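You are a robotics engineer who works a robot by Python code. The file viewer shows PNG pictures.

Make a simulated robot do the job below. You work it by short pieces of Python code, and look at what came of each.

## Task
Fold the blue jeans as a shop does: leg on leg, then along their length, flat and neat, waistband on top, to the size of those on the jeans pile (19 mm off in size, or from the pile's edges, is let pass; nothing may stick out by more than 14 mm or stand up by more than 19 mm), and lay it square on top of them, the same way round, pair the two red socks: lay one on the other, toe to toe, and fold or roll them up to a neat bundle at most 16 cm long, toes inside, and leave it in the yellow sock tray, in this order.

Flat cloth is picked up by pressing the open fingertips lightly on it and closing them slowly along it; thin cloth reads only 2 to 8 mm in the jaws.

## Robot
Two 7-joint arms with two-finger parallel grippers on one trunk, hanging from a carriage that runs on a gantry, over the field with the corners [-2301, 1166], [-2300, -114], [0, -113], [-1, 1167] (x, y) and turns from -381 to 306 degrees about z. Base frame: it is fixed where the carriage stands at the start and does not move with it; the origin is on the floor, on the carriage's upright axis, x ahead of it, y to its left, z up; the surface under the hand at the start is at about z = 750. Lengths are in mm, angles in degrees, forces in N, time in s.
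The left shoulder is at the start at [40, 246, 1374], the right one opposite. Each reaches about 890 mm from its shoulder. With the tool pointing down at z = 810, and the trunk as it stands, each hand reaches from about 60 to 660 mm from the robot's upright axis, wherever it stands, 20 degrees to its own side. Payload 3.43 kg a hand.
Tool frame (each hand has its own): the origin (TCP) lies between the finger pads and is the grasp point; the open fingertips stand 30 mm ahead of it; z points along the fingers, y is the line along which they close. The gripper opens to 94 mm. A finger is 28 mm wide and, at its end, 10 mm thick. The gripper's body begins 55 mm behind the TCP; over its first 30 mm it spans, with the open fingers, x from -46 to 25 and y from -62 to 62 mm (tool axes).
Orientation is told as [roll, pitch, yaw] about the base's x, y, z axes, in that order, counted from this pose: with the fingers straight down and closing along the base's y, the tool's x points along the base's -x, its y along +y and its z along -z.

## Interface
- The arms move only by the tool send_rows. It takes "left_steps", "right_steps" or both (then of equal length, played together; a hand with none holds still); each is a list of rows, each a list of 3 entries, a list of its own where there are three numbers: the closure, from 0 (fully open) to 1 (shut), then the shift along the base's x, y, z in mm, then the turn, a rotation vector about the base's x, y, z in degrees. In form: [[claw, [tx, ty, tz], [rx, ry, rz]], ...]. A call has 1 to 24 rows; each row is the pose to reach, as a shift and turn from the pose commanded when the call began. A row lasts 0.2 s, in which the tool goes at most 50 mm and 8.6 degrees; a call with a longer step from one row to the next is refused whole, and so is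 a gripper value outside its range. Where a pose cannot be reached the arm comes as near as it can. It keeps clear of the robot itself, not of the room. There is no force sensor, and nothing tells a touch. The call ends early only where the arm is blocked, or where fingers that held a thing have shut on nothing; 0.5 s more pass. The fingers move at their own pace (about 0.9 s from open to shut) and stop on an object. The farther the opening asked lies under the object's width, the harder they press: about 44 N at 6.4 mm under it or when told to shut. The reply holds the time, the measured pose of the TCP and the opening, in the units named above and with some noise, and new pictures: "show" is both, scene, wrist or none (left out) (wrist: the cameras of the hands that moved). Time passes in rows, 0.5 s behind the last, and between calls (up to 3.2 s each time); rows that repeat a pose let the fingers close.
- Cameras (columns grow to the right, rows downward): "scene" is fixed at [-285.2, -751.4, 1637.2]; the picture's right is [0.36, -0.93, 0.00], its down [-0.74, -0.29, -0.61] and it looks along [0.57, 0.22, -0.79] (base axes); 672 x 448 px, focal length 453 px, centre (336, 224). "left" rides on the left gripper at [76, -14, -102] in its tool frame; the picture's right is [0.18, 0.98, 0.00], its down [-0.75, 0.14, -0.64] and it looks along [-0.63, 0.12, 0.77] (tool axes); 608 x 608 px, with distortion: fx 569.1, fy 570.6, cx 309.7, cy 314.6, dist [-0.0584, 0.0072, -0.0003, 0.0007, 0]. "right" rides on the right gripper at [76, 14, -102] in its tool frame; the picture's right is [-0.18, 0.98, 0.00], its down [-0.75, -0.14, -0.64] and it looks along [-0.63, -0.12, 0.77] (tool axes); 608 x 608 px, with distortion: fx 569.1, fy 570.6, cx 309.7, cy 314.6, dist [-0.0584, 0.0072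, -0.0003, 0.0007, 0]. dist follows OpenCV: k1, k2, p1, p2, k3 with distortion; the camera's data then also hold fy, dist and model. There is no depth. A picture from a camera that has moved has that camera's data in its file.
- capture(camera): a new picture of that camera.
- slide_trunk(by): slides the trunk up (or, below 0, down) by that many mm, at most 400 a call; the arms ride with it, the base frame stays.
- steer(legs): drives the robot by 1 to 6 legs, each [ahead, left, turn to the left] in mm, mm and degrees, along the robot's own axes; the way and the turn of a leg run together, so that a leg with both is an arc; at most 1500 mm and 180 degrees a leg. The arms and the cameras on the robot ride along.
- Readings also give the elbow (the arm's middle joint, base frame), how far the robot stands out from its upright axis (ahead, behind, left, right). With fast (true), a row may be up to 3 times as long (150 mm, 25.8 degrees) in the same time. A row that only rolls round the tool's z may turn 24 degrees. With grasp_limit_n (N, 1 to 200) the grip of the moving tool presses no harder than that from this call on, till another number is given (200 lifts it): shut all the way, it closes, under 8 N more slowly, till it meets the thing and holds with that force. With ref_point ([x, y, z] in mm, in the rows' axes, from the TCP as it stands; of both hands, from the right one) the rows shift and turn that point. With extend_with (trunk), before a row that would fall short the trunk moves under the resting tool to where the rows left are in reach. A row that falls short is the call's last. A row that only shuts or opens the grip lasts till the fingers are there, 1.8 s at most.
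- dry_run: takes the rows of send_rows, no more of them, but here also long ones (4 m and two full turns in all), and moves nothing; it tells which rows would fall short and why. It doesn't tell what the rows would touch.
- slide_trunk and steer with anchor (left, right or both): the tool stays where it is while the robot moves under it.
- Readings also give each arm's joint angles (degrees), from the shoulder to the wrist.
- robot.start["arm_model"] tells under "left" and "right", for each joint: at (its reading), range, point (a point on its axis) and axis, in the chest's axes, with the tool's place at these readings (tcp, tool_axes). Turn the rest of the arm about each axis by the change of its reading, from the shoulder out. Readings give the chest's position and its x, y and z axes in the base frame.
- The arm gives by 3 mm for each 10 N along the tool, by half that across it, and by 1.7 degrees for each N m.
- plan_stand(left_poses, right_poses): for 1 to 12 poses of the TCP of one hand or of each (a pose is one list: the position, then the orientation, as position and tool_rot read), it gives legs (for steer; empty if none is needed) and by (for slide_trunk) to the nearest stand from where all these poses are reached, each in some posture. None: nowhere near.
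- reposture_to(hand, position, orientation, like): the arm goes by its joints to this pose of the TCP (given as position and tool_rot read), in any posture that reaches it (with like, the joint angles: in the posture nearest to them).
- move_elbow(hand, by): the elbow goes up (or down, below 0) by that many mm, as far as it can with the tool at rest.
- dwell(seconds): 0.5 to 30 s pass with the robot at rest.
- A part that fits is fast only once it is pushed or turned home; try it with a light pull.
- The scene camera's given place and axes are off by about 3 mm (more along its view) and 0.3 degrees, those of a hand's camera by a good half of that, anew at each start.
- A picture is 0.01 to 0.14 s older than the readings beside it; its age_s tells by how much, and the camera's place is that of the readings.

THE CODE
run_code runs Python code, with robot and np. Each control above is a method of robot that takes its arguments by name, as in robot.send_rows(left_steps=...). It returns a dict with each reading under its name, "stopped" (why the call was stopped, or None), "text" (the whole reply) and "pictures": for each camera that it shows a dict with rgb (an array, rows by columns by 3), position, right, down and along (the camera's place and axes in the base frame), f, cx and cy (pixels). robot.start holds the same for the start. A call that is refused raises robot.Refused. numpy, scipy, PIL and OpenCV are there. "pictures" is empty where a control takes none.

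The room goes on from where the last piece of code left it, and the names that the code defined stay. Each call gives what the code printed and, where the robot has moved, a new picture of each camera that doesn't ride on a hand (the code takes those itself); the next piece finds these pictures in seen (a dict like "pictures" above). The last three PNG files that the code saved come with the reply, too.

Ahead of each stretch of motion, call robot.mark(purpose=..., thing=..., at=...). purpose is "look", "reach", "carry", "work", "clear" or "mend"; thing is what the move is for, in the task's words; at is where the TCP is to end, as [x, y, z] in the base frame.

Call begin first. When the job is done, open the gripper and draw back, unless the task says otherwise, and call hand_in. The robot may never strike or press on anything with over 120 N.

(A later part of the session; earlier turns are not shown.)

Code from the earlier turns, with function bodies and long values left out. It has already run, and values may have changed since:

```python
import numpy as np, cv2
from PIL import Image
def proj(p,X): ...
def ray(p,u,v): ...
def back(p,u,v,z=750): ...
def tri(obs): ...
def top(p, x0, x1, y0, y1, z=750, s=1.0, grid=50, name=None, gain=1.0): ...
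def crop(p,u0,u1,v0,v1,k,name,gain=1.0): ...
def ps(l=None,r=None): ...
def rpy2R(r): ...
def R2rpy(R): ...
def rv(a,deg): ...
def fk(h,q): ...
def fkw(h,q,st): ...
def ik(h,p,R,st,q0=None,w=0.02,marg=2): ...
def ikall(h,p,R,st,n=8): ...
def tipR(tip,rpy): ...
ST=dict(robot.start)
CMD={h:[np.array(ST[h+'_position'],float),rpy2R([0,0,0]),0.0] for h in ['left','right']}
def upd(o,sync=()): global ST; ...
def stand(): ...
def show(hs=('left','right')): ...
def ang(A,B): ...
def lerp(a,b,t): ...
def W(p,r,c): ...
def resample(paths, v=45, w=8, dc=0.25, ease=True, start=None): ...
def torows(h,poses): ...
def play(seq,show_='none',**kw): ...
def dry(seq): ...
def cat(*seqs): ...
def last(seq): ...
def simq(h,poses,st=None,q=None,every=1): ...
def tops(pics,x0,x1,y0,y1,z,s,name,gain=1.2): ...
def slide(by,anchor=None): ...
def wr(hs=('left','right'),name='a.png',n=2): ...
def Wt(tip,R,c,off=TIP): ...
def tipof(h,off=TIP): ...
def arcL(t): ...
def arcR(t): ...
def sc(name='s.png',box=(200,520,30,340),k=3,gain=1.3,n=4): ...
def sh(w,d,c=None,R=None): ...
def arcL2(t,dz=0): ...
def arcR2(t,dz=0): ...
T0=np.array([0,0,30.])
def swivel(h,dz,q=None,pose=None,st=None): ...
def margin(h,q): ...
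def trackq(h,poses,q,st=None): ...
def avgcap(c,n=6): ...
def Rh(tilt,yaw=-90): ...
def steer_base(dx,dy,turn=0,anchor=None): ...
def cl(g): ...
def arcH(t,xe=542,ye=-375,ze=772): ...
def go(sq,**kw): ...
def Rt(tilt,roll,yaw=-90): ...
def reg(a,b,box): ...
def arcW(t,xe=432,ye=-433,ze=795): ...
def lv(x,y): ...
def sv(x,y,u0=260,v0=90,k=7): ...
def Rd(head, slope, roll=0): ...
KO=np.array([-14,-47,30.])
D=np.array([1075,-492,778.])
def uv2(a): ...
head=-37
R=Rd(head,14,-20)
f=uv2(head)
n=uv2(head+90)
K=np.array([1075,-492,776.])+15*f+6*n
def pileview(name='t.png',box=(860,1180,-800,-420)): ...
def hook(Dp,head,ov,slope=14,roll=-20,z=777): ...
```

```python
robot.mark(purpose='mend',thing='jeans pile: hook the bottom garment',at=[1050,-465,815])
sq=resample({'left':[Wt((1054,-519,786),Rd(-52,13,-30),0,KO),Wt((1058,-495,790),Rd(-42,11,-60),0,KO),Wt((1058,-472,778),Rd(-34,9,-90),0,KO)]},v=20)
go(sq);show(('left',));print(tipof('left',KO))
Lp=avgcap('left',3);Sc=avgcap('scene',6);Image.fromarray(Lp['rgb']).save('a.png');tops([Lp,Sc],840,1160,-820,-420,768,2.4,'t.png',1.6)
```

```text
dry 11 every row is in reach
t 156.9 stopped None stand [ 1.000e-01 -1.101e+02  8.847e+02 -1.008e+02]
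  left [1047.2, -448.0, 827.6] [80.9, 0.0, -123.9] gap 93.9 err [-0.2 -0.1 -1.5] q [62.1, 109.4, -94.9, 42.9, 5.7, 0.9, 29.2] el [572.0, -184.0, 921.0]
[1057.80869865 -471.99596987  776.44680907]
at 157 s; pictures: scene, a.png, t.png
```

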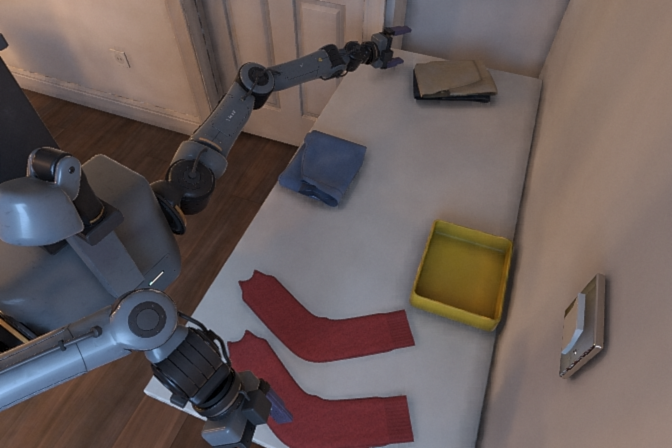

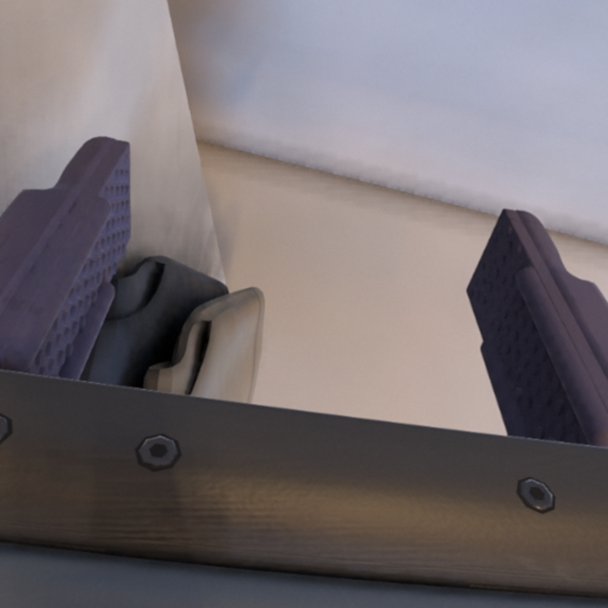

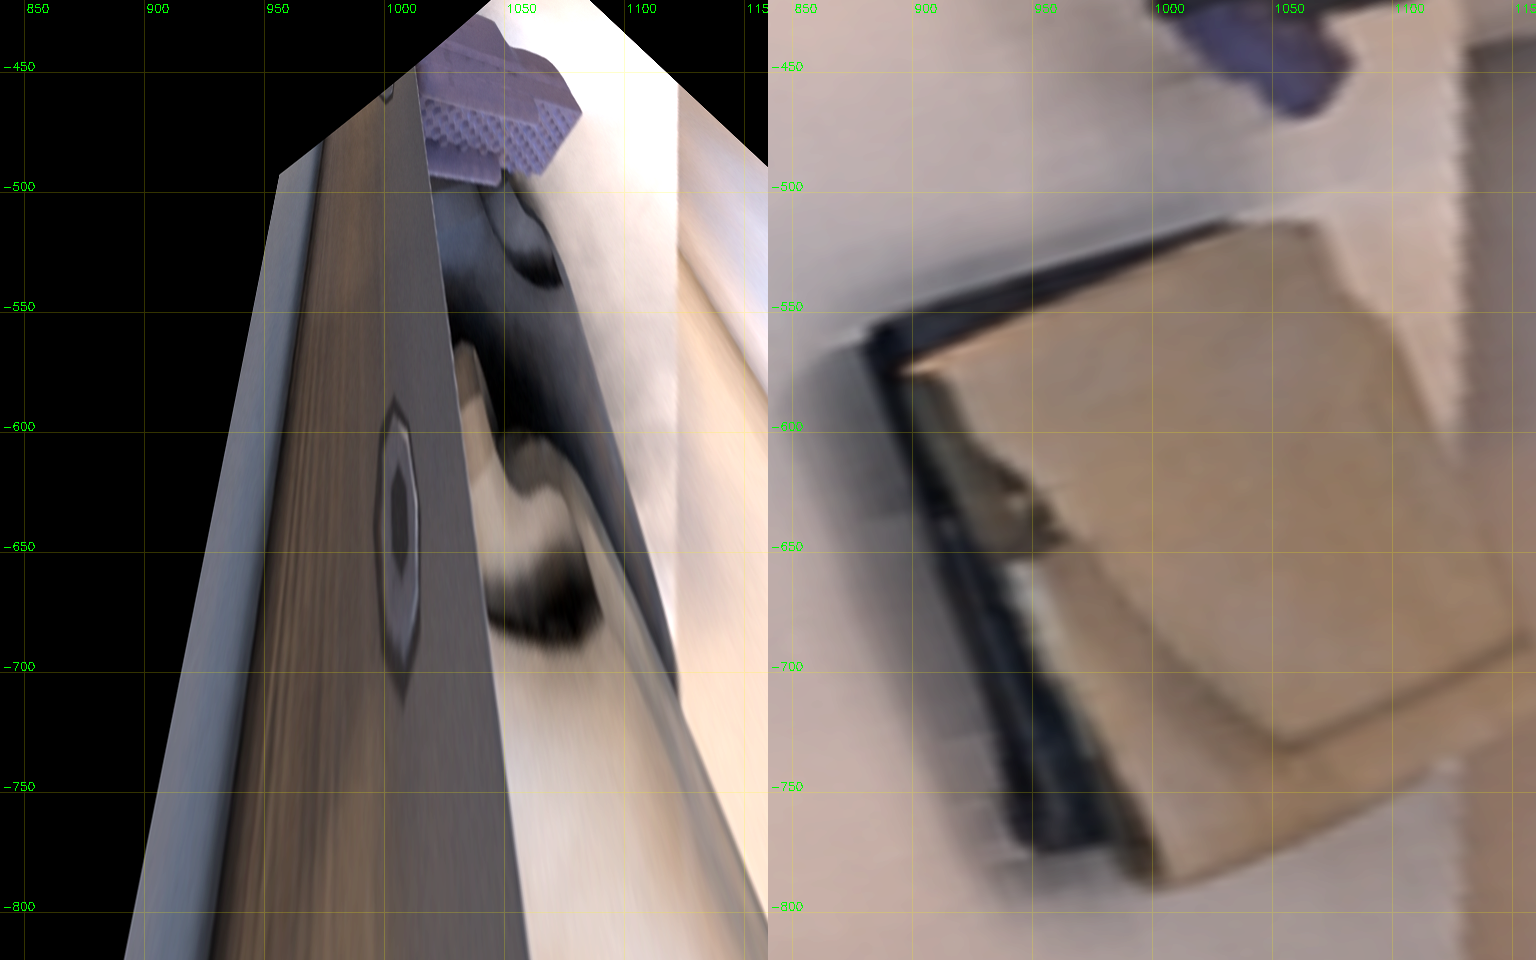

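```python
def hk(Dp,head,ov,z=766.5,slope=9): return hook(Dp,head,ov,slope,-90,z)
D=np.array([1066,-497.]);n=uv2(56)[:2]
go(resample({'left':[hk(D+14*n,-33,2,768),hk(D+8*n,-33,13)]},v=[15,8]));print(tipof('left',KO))
robot.mark(purpose='carry',thing='jeans pile (drawn within reach)',at=[900,-560,812])
go(resample({'left':[hk(D,-34,15),hk((1052,-504),-40,19),hk((1038,-510),-47,23),hk((1020,-514),-56,28),hk((1000,-517),-64,34)]},v=9,w=4));show(('left',));print(tipof('left',KO))
Lp=avgcap('left',3);Sc=avgcap('scene',6);Image.fromarray(Lp['rgb']).rotate(90).save('a.png');tops([Sc],800,1160,-840,-440,785,2.4,'t.png',1.6)
```

```text
wrist R 941.0
  wrist R 949.6
dry 5 every row is in reach
[1080.32633185 -497.8156681   765.70815991]
  wrist R 950.3
  wrist R 951.1
  wrist R 955.1
  wrist R 961.7
  wrist R 966.4
dry 10 left hand would fall short: row 4, 5, 6, 7, 8, 9, 10 (row 4: joint 3 at its end (1 is at the shoulder); short by 3.0 mm and 2.0 degrees; no clear posture reaches the last pose from here; with extend_with the robot looks for a place from which the rows are in reach)
Traceback (most recent call last):
  File "code63", line 6, in <module>
    go(resample({'left':[hk(D,-34,15),hk((1052,-504),-40,19),hk((1038,-510),-47,23),hk((1020,-514),-56,28),hk((1000,-517),-64,34)]},v=9,w=4));show(('left',));print(tipof('left',KO))
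    ~~^^^^^^^^^^^^^^^^^^^^^^^^^^^^^^^^^^^^^^^^^^^^^^^^^^^^^^^^^^^^^^^^^^^^^^^^^^^^^^^^^^^^^^^^^^^^^^^^^^^^^^^^^^^^^^^^^^^^^^^^^^^^^^^^^^^^^^^
  File "code33", line 4, in go
    if 'every row' not in o['text']: raise SystemExit('not in reach')
                                     ^^^^^^^^^^^^^^^^^^^^^^^^^^^^^^^^
SystemExit: not in reach
at 158 s; pictures: scene
```

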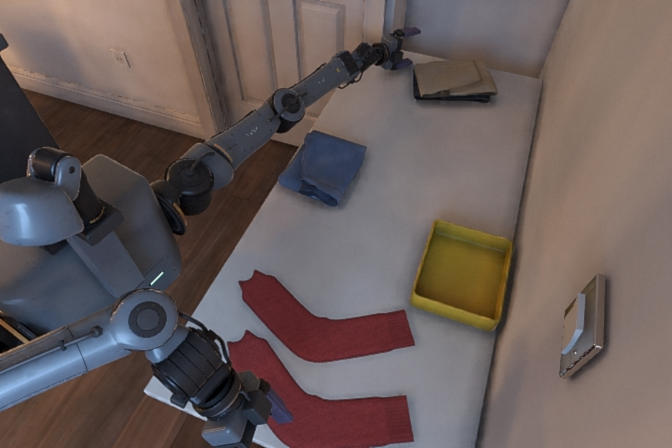

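```python
show(('left',))
def hk2(Dp,ov,hmin=-75,z=766.5,slope=9,Rmax=946.5):
    for head in np.arange(hmin,-25,0.5):
        K=np.array([Dp[0],Dp[1],z])+ov*uv2(head);g=Wt(K,Rd(head,slope,-90),0,KO);wz=g[0]-190*g[1][:,2]
        if np.hypot(wz[0],wz[1]+110)<=Rmax: break
    print(Dp,'head',head,end=' | ');return g
sq=resample({'left':[hk2((1066,-497),14,Rmax=949.5),hk2((1049,-507),16,Rmax=948),hk2((1031,-515),18),hk2((1012,-521),20),hk2((992,-525),22)]},v=9,w=4)
o=dry(sq);simq('left',sq['left'],every=3)
```

```text
t 158.2 stopped None stand [-2.000e-01 -1.103e+02  8.847e+02 -1.008e+02]
  left [1069.5, -474.0, 816.9] [80.8, 0.0, -123.2] gap 93.9 err [-0.8 -0.4 -0.7] q [69.2, 92.9, -108.5, 14.5, 7.5, 11.4, 37.1] el [566.0, -268.0, 870.9]
(1066, -497) head -34.0 | (1049, -507) head -41.0 | (1031, -515) head -47.5 | (1012, -521) head -54.5 | (992, -525) head -61.5 | dry 11 every row is in reach
left 0 [1069. -477.  818.] 0.1 0.0 [  74.   92. -112.   14.    7.   12.   36.] [ 565. -271.  869.]
left 3 [1051. -494.  818.] 0.0 0.0 [  79.   94. -115.   17.   12.   18.   33.] [ 568. -260.  872.]
left 6 [1030. -507.  818.] 0.0 0.0 [  87.   96. -118.   18.   14.   27.   28.] [ 570. -251.  871.]
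left 9 [1008. -517.  818.] 0.0 0.0 [  97.   97. -119.   18.   13.   37.   20.] [ 570. -248.  868.]
left 10 [1004. -518.  818.] 0.0 0.0 [  98.   97. -120.   18.   13.   39.   19.] [ 570. -248.  867.]
at 158 s; pictures: scene
```

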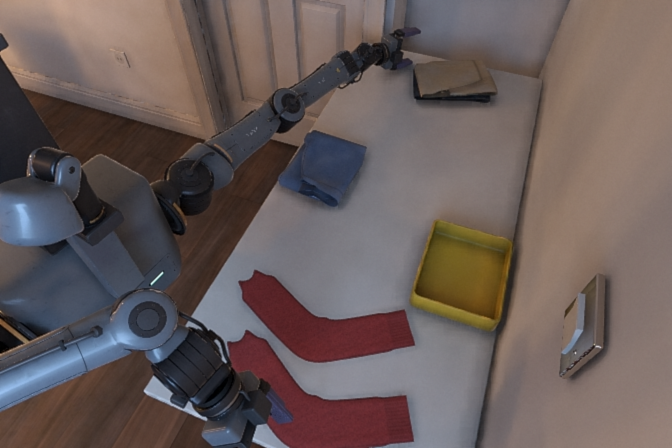

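```python
go(sq);show(('left',));print(tipof('left',KO))
Lp=avgcap('left',3);Sc=avgcap('scene',6);Image.fromarray(Lp['rgb']).rotate(90).save('a.png');tops([Sc],800,1160,-860,-440,785,2.4,'t.png',1.6)
```

```text
dry 11 every row is in reach
t 160.9 stopped None stand [ 3.000e-01 -1.097e+02  8.847e+02 -1.008e+02]
  left [1004.0, -517.1, 817.0] [80.9, 0.1, -151.5] gap 93.9 err [-0.2  1.  -0.6] q [96.5, 97.2, -119.9, 18.4, 14.3, 38.2, 20.6] el [570.0, -246.0, 867.0]
[1002.36270777 -543.23767192  765.82245238]
at 161 s; pictures: scene, a.png, t.png
```

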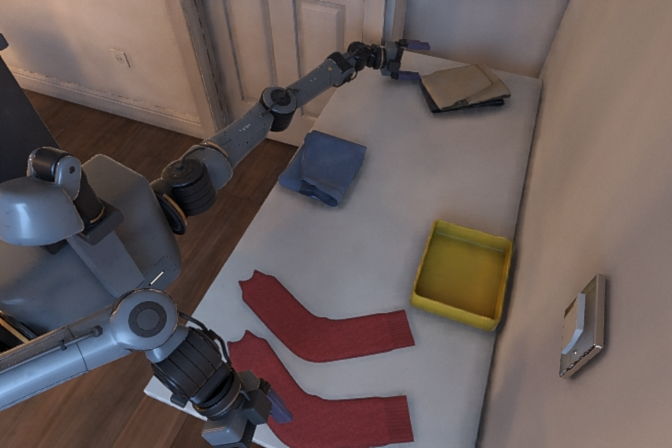

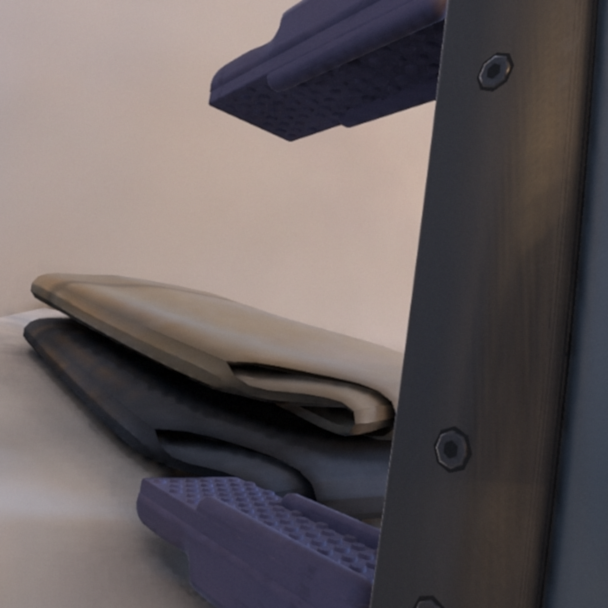

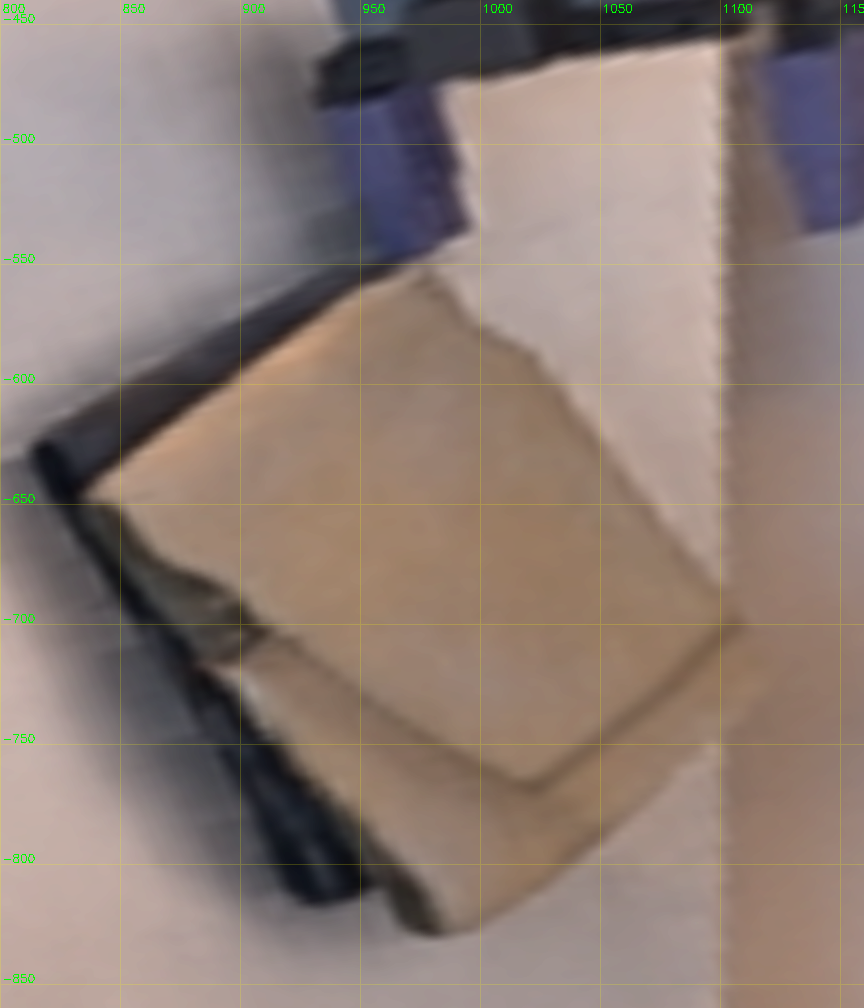

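```python
robot.mark(purpose='work',thing='tan garment of the pile: make it overhang',at=[965,-552,838])
R=Rd(-58,9,-90)
go(resample({'left':[Wt((1006,-541,776),Rd(-60,9,-90),0,KO),Wt((1004,-546,789),R,0,KO),Wt((995,-566,788),R,0,KO),Wt((963,-578,788),R,0,KO)]},v=[12,12,15,8]))
go(resample({'left':[Wt((968,-570,800),R,0,KO),Wt((955,-535,850),Rd(-50,12,-90),0,KO)]},v=[12,30]))
show(('left',));Sc=avgcap('scene',8)
ims=[top(Sc,760,1140,-880,-500,z=z,s=2.4,gain=1.7) for z in (790,760)];Image.fromarray(np.hstack(ims)).save('t.png')
```

```text
dry 9 every row is in reach
dry 5 every row is in reach
t 164.7 stopped None stand [   0.  -110.   885.9 -100.8]
  left [952.7, -511.0, 900.8] [78.1, -0.2, -140.1] gap 93.9 err [-0.4  0.  -1.4] q [54.8, 121.2, -76.7, 64.3, -1.7, 6.7, 22.7] el [557.0, -137.0, 978.0]
at 165 s; pictures: scene, t.png
```

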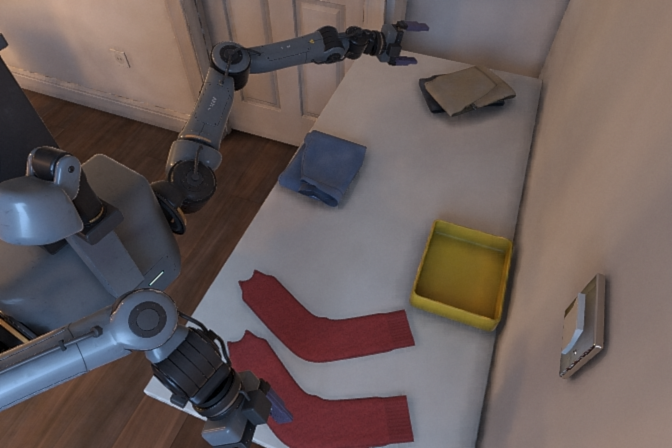

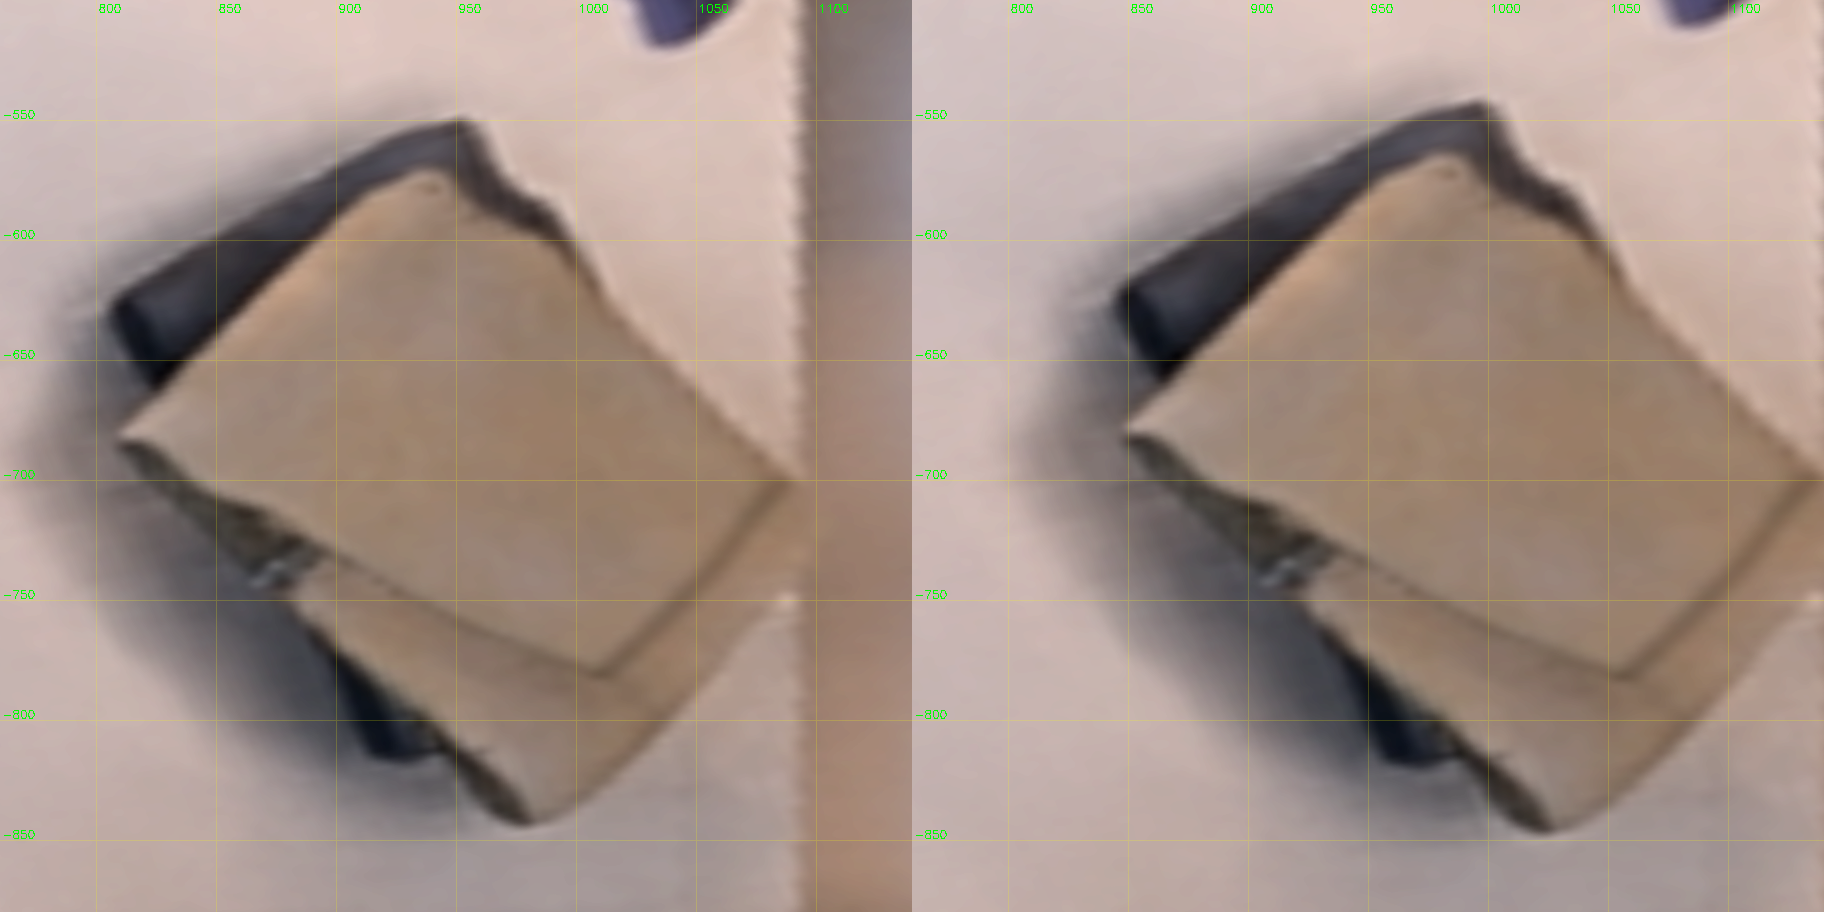

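```python
KC=np.array([0,-47,30.])   # middle of the lower pad's tip, fully open
slide(75,'left');show(('left',))
robot.mark(purpose='reach',thing='tan garment of the pile',at=[860,-706,815])
sq=resample({'left':[Wt((900,-610,850),Rd(-25,10,-90),0,KC),Wt((825,-700,830),Rd(0,8,-90),0,KC),Wt((815,-717,790),Rd(8,6,-90),0,KC),Wt((824,-716,768),Rd(8,6,-90),0,KC)]},v=[40,40,25,12])
nx=resample({'left':[Wt((888,-701,766),Rd(10,6,-90),0,KC),Wt((921,-629,766),Rd(15,6,-90),0,KC)]},v=10,start=last(sq))
o=dry(cat(sq,nx));simq('left',cat(sq,nx)['left'],every=3)
```

```text
None None
t 166.4 stopped None stand [  -0.  -110.   959.6 -100.8]
  left [952.8, -511.0, 900.1] [78.2, -0.2, -140.1] gap 93.9 err [0. 0. 0.] q [59.0, 118.0, -90.0, 64.8, 8.3, 3.3, 24.4] el [563.9, -144.0, 1027.0]
dry 28 left hand would fall short: row 16, 17, 18, 19 (row 16: the arm is stretched; short by 11.0 mm and 0.0 degrees; another posture of the arm reaches the last pose; with extend_with the robot looks for a place from which the rows are in reach)
left 0 [ 942. -524.  900.] 0.0 0.0 [ 58. 118. -87.  69.   5.  -4.  24.] [ 563. -145. 1031.]
left 3 [ 878. -604.  901.] 0.0 0.0 [ 60. 107. -72.  79. -17. -46.  26.] [ 572. -202. 1003.]
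left 6 [ 810. -690.  883.] 0.0 0.0 [ 69.  81. -67.  63. -24. -79.  23.] [ 544. -335.  942.]
left 9 [ 793. -720.  833.] 0.0 0.0 [ 72.  66. -75.  42. -15. -84.  21.] [ 495. -409.  916.]
left 12 [ 804. -718.  818.] 0.0 0.0 [ 71.  64. -76.  38. -14. -81.  22.] [ 489. -416.  910.]
left 15 [ 832. -712.  817.] 0.0 0.0 [ 73.  60. -78.  26. -11. -74.  19.] [ 474. -432.  908.]
left 18 [ 860. -706.  816.] 4.0 0.9 [ 73.  54. -76.  10.  -0. -64.   8.] [ 446. -456.  900.]
left 19 [ 866. -700.  816.] 4.3 1.0 [ 72.  55. -75.  10.  -0. -64.   8.] [ 449. -453.  900.]
left 20 [ 870. -691.  816.] 3.0 0.7 [ 72.  55. -75.  10.  -0. -64.   8.] [ 451. -451.  900.]
left 21 [ 874. -683.  816.] 1.8 0.4 [ 72.  56. -75.  10.  -0. -65.   8.] [ 454. -449.  900.]
left 24 [ 887. -657.  816.] 0.0 0.0 [ 70.  54. -67.   4.  12. -62.  -4.] [ 446. -454.  894.]
left 27 [ 897. -635.  816.] 0.0 0.0 [ 67.  55. -59.   4.  23. -60. -15.] [ 451. -448.  889.]
at 166 s; pictures: scene
```

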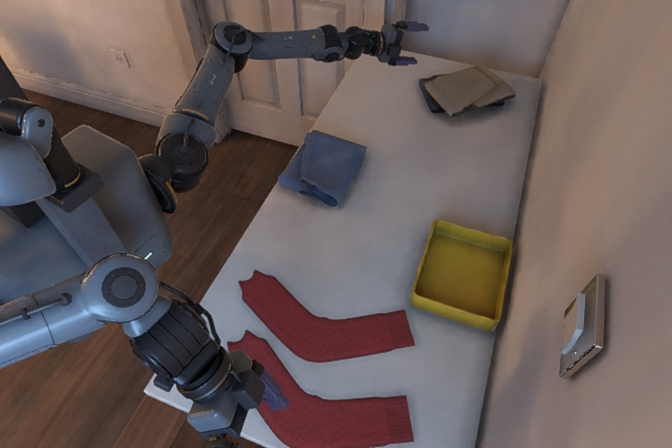

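```python
sq=resample({'left':[Wt((900,-610,850),Rd(-28,10,-90),0,KC),Wt((822,-690,828),Rd(-5,8,-90),0,KC),Wt((806,-706,790),Rd(0,6,-90),0,KC),Wt((816,-706,767.5),Rd(0,6,-90),0,KC)]},v=[40,40,25,12])
nx=resample({'left':[Wt((886,-706,766),Rd(0,6,-90),0,KC),Wt((921,-629,766),Rd(12,6,-90),0,KC)]},v=10,start=last(sq))
o=dry(cat(sq,nx))
if 'every row' in o['text']:
    go(sq);show(('left',));print(tipof('left',KC))
    Lp=avgcap('left',3);Image.fromarray(Lp['rgb']).rotate(90).resize((1000,1000),Image.BICUBIC).save('a.png')
```

```text
dry 28 every row is in reach
dry 11 every row is in reach
t 169.1 stopped None stand [-1.000e-01 -1.102e+02  9.596e+02 -1.008e+02]
  left [790.8, -706.3, 818.3] [83.8, 0.0, -90.0] gap 93.9 err [-0.3 -0.3  0.9] q [62.2, 74.9, -68.9, 57.9, -15.7, -81.6, 23.7] el [528.0, -362.0, 915.0]
[ 815.5485592  -706.3         768.33492402]
at 169 s; pictures: scene, a.png
```

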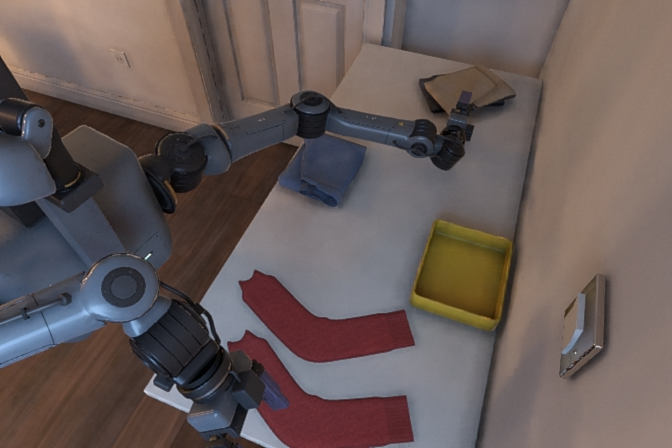

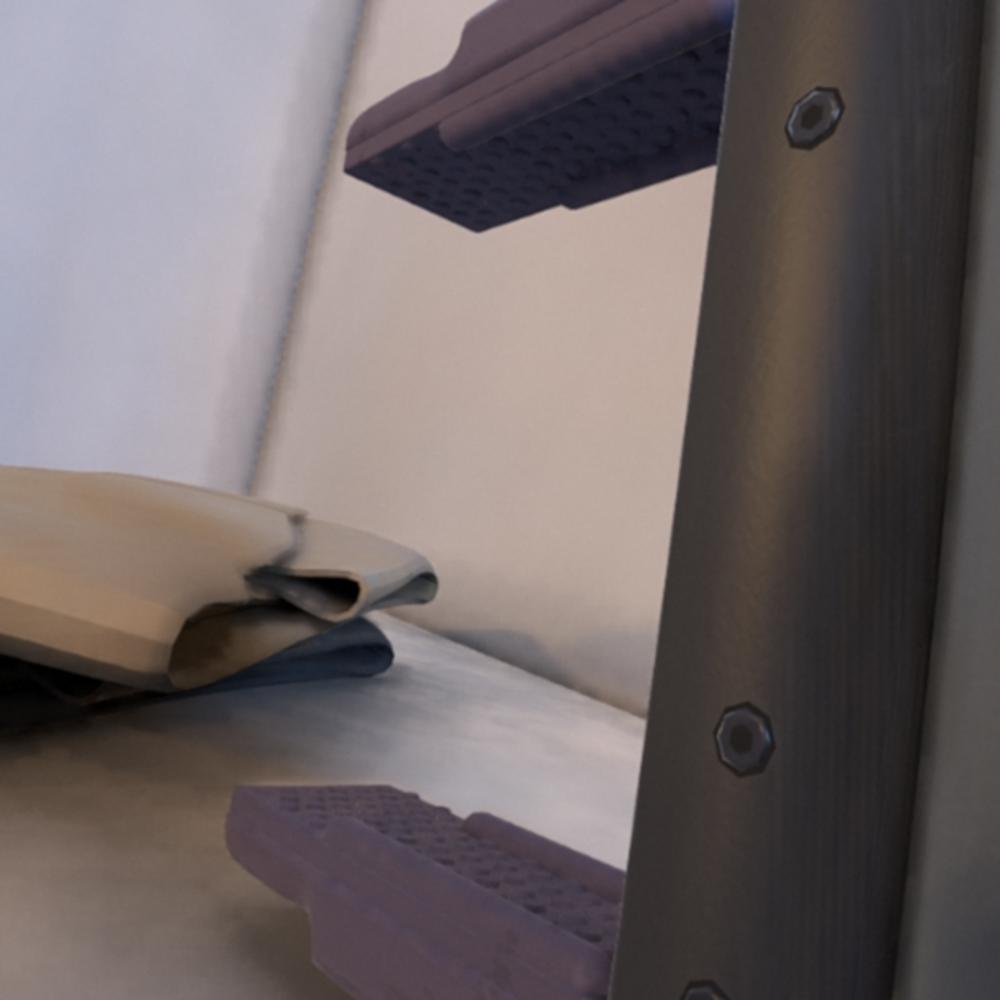

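```python
def rp(X,Y): return (607-Y*.608,X*.608)
print('loop bottom',back(Lp,*rp(178,690),772).round(),back(Lp,*rp(178,690),776).round(),'top',back(Lp,*rp(195,612),791).round(),'dark B',back(Lp,*rp(375,676),751).round())
go(resample({'left':[Wt((830,-706,765),Rd(0,6,-90),0,KC),Wt((884,-706,765),Rd(0,6,-90),0,KC)]},v=[10,12]));print(tipof('left',KC))
Lp=avgcap('left',2);Sd=avgcap('scene',5)
robot.mark(purpose='carry',thing='jeans pile (dark garment back to its place)',at=[897,-635,815])
go(resample({'left':[Wt((892,-701,765),Rd(0,6,-90),0,KC),Wt((922,-629,765),Rd(12,6,-90),0,KC)]},v=9));show(('left',));print(tipof('left',KC))
Lq=avgcap('left',2);Sc=avgcap('scene',8)
Image.fromarray(np.hstack([np.rot90(Lp['rgb']),np.rot90(Lq['rgb'])])).save('a.png')
ims=[top(Sc,780,1160,-840,-460,z=z,s=2.4,gain=1.7) for z in (790,760)];Image.fromarray(np.hstack(ims)).save('t.png')
```

```text
loop bottom [ 851. -697.  772.] [ 836. -690.  776.] top [ 825. -686.  791.] dark B [ 966. -812.  751.]
dry 7 every row is in reach
[ 884.0485592  -705.71279454  765.93500012]
dry 11 every row is in reach
t 173.4 stopped None stand [-3.000e-01 -1.105e+02  9.609e+02 -1.009e+02]
  left [897.0, -635.4, 815.4] [83.9, 0.0, -78.1] gap 93.9 err [-0.6 -1.2  0.5] q [65.4, 71.1, -72.4, 32.7, -12.5, -71.9, 21.4] el [515.0, -381.0, 912.0]
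[ 921.30198199 -630.27876915  765.47819449]
at 173 s; pictures: scene, a.png, t.png
```

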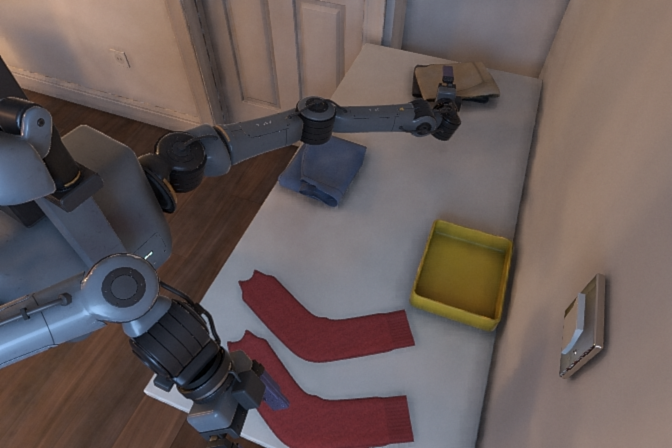

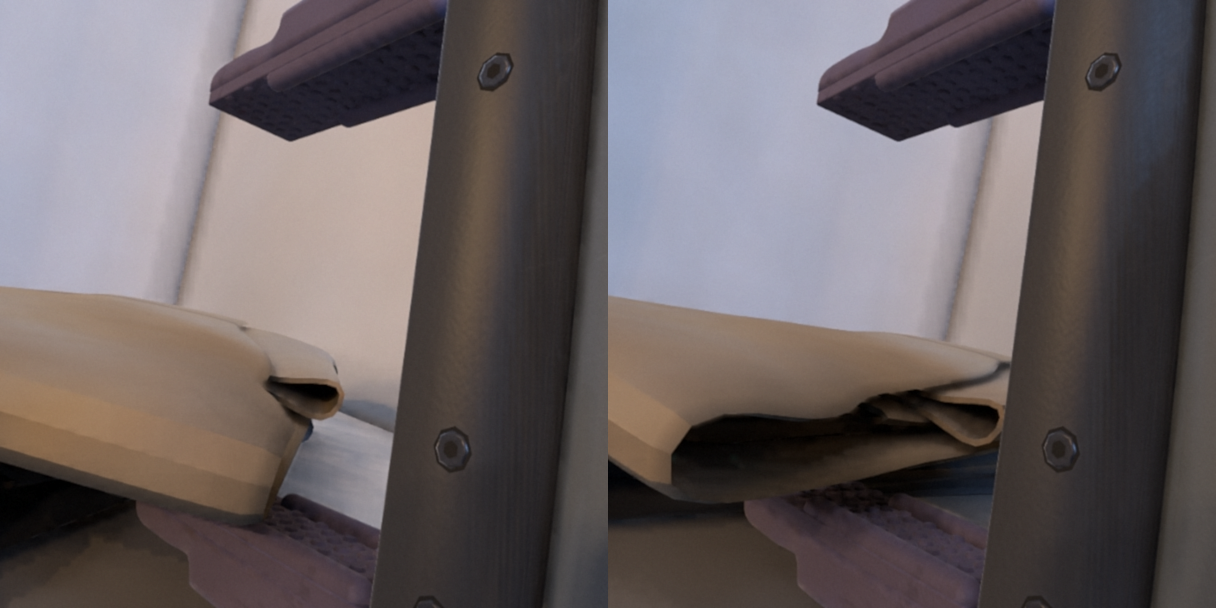

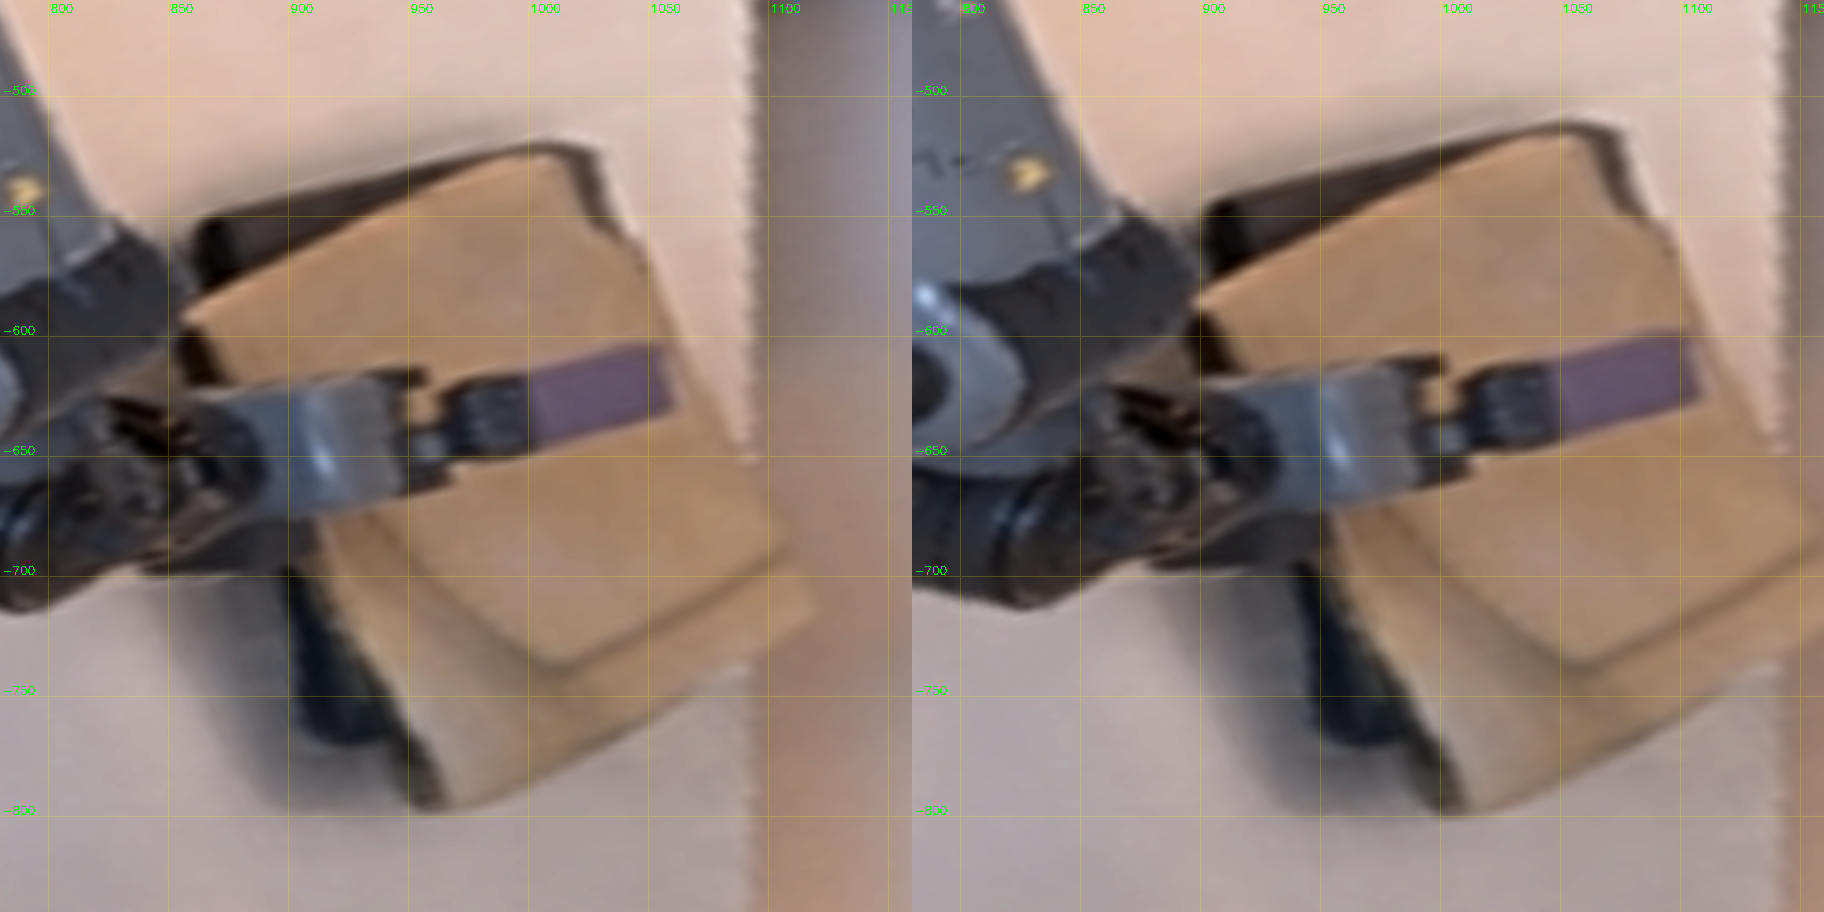

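```python
l=CMD['left']
robot.mark(purpose='reach',thing='tan garment of the pile',at=l[0].tolist())
sq=resample({'left':[sh(l,(-1.5,-0.3,0),0.3),sh(l,(-2.5,-0.5,-2),0.6),sh(l,(-2.5,-0.5,-2),1)]},dc=0.12,ease=False);sq=cat(sq,{'left':[sq['left'][-1]]})
go(sq,grasp_limit_n=200);show(('left',))
robot.mark(purpose='carry',thing='tan garment of the pile (carrier for the jeans)',at=[826,-270,761])
go(resample({'left':[Wt((917,-626,832),Rd(10,0,-90),1,T0)]},v=12));show(('left',));print(tipof('left',T0))
Lq=avgcap('left',2);Sc=avgcap('scene',8);Image.fromarray(np.rot90(Lq['rgb'])).save('a.png')
ims=[top(Sc,780,1160,-840,-460,z=z,s=2.4,gain=1.7) for z in (840,)];Image.fromarray(np.hstack(ims)).save('t.png')
```

```text
dry 10 every row is in reach
t 177.4 stopped None stand [-1.000e-01 -1.099e+02  9.609e+02 -1.008e+02]
  left [894.8, -634.3, 813.3] [83.6, 0.3, -77.9] gap 24.5 err [-0.3  0.4  0.4] q [64.9, 71.2, -71.7, 33.3, -13.2, -72.5, 21.6] el [516.0, -380.0, 912.0]
dry 3 every row is in reach
t 178.5 stopped None stand [-4.000e-01 -1.100e+02  9.609e+02 -1.008e+02]
  left [886.6, -631.0, 832.6] [89.7, 0.2, -79.8] gap 24.5 err [-0.9  0.2  0.6] q [64.8, 76.3, -77.4, 43.2, -9.2, -76.8, 21.9] el [531.0, -357.0, 920.0]
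[ 916.12536641 -625.68699097  832.44292204]
at 178 s; pictures: scene, a.png, t.png
```

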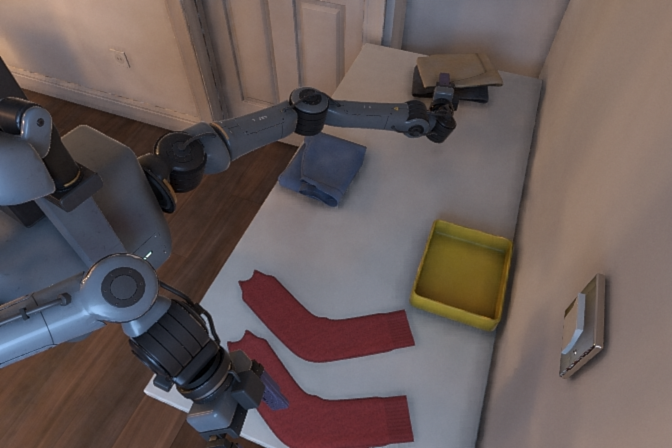

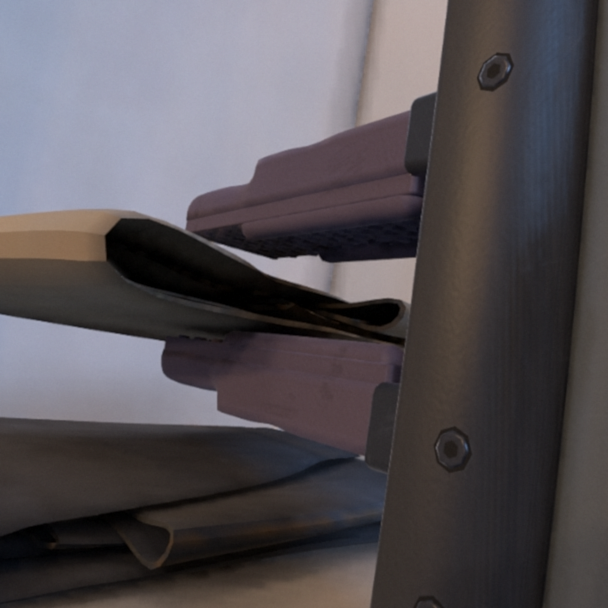

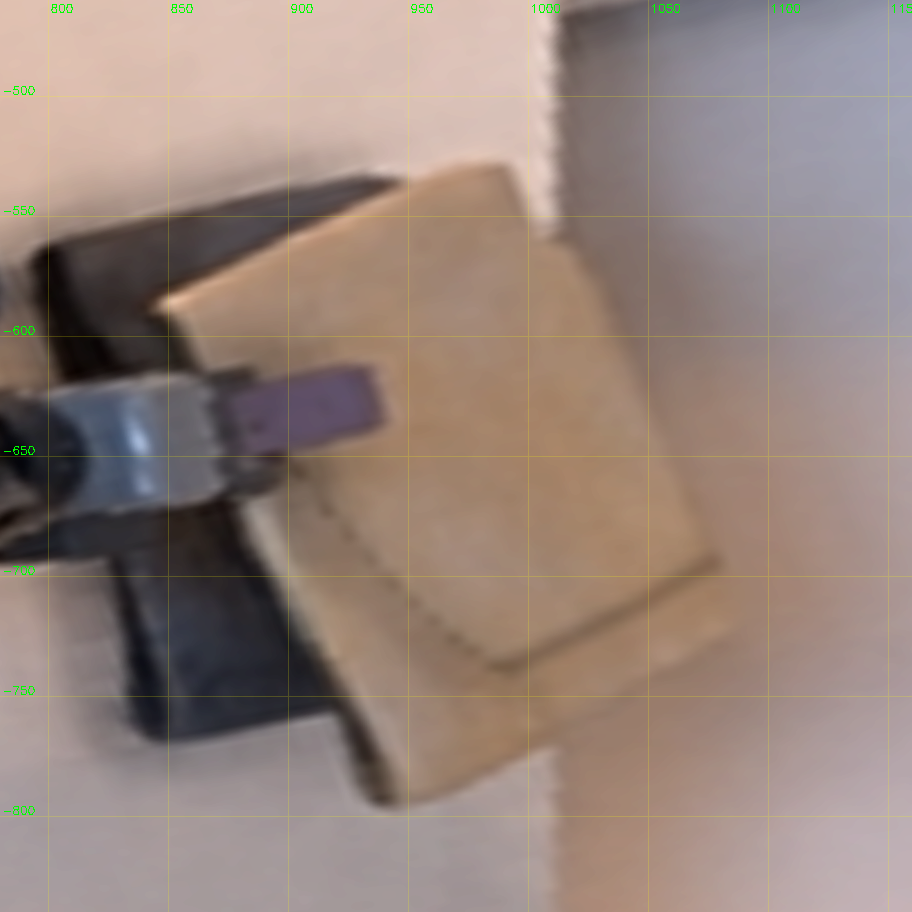

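```python
ws=[Wt((912,-560,838),Rd(-8,-1,-90),1,T0),Wt((895,-450,840),Rd(-42,-1,-90),1,T0),Wt((862,-345,835),Rd(-76,-1,-90),1,T0),Wt((832,-303,815),Rd(-93,-1,-90),1,T0),Wt((821,-299,790),Rd(-96.8,0,-90),1,T0)]
sq=resample({'left':ws},v=28,w=7)
nx=resample({'left':[Wt((821,-299,762.5),Rd(-96.8,0,-90),1,T0)]},v=9,start=last(sq))
o=dry(cat(sq,nx));simq('left',cat(sq,nx)['left'],every=3)
```

```text
dry 22 every row is in reach
left 0 [ 887. -617.  833.] 0.0 0.0 [ 62.  82. -77.  52. -12. -76.  26.] [ 546. -327.  931.]
left 3 [ 881. -536.  838.] 0.0 0.0 [ 50. 108. -85.  84.   1. -64.  34.] [ 570. -203. 1012.]
left 6 [ 875. -460.  839.] 0.0 0.0 [  35.  121. -100.   92.   38.  -44.   33.] [ 551. -165. 1079.]
left 9 [ 866. -387.  838.] 0.0 0.0 [  36.  120. -124.   81.   69.  -23.   35.] [ 553. -155. 1070.]
left 12 [ 855. -318.  835.] 0.0 0.0 [  72.  125. -145.   59.   79.   15.   42.] [551. -76. 993.]
left 15 [ 829. -271.  803.] 0.0 0.0 [ 112.  134. -126.   38.   66.   81.   42.] [528. -55. 862.]
left 18 [ 825. -269.  780.] 0.0 0.0 [ 117.  134. -126.   36.   62.   87.   38.] [526. -63. 847.]
left 21 [ 825. -269.  762.] 0.0 0.0 [ 120.  134. -127.   34.   60.   89.   35.] [525. -70. 837.]
at 178 s; pictures: scene
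```

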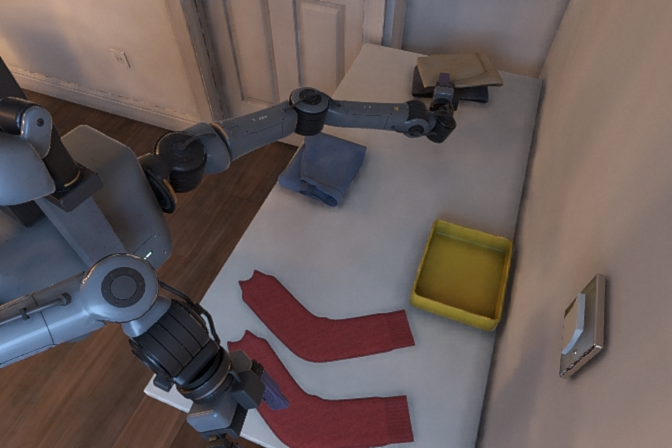

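```python
go(sq);show(('left',));print(tipof('left',T0))
Lq=avgcap('left',2);Sc=avgcap('scene',8);Image.fromarray(np.rot90(Lq['rgb'])).save('a.png')
top(Sc,360,960,-560,-200,z=795,s=2.4,gain=1.6,name='t.png');
```

```text
dry 17 every row is in reach
t 182.4 stopped None stand [-2.000e-01 -1.101e+02  9.596e+02 -1.008e+02]
  left [824.3, -268.7, 790.6] [89.5, 0.8, 173.2] gap 24.5 err [-0.3  0.5  0.6] q [117.7, 132.6, -125.1, 33.2, 68.3, 89.1, 44.6] el [530.0, -71.0, 846.0]
[ 820.75164574 -298.48826377  790.33822945]
at 182 s; pictures: scene, a.png, t.png
```

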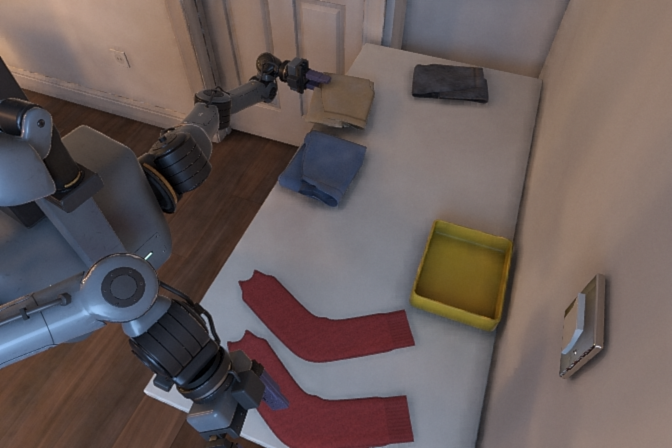

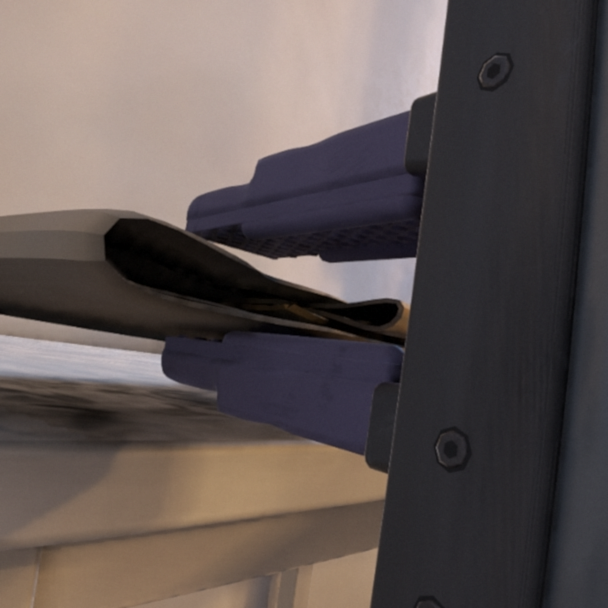

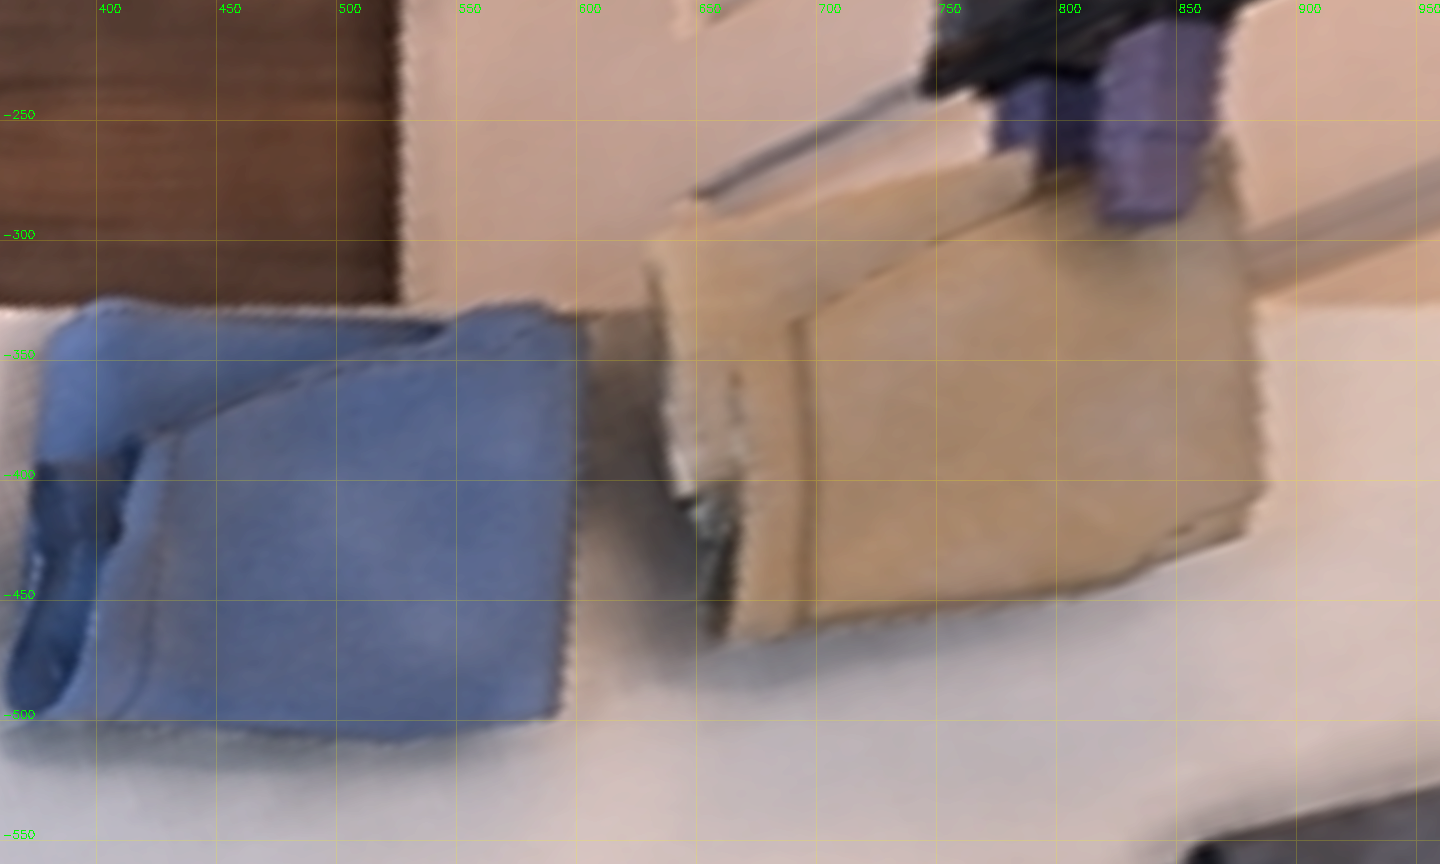

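```python
RT=Rd(-96.8,0,-90)
go(resample({'left':[Wt((826,-299,772),RT,1,T0),Wt((826,-299,762.5),RT,1,T0)]},v=[10,6]));show(('left',));print(tipof('left',T0))
if np.linalg.norm(np.array(ST['left_position'])-CMD['left'][0])<4:
    robot.mark(purpose='clear',thing='tan garment of the pile',at=[830,-205,790])
    sq=resample({'left':[Wt((826,-299,763),RT,cl(48),T0),Wt((831,-240,766),RT,cl(70),T0),Wt((825,-232,800),RT,cl(80),T0)]},v=[10,22,25],dc=0.12)
    sq['left']=[[w[0],w[1],min(w[2],cl(30))] for w in sq['left']]
    go(sq);show(('left',))
Lq=avgcap('left',2);Sc=avgcap('scene',8);Image.fromarray(np.rot90(Lq['rgb'])).save('a.png')
top(Sc,360,960,-560,-200,z=770,s=2.4,gain=1.6,name='t.png');
```

```text
dry 5 every row is in reach
t 183.8 stopped None stand [   0.  -110.1  959.7 -100.8]
  left [829.5, -269.3, 764.1] [90.3, 0.0, 173.1] gap 24.5 err [-0.1 -0.1  1.6] q [123.5, 132.0, -125.7, 28.8, 60.4, 93.5, 37.0] el [529.0, -86.0, 830.0]
[ 825.89594424 -299.082312    764.25707891]
dry 10 every row is in reach
t 186.9 stopped None stand [-1.000e-01 -1.102e+02  9.594e+02 -1.008e+02]
  left [828.7, -202.8, 801.4] [89.7, 0.2, 173.2] gap 80.3 err [ 0.1 -0.6  1.4] q [117.0, 136.1, -112.8, 30.2, 55.8, 101.5, 37.8] el [522.0, -53.0, 847.0]
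at 187 s; pictures: scene, a.png, t.png
```

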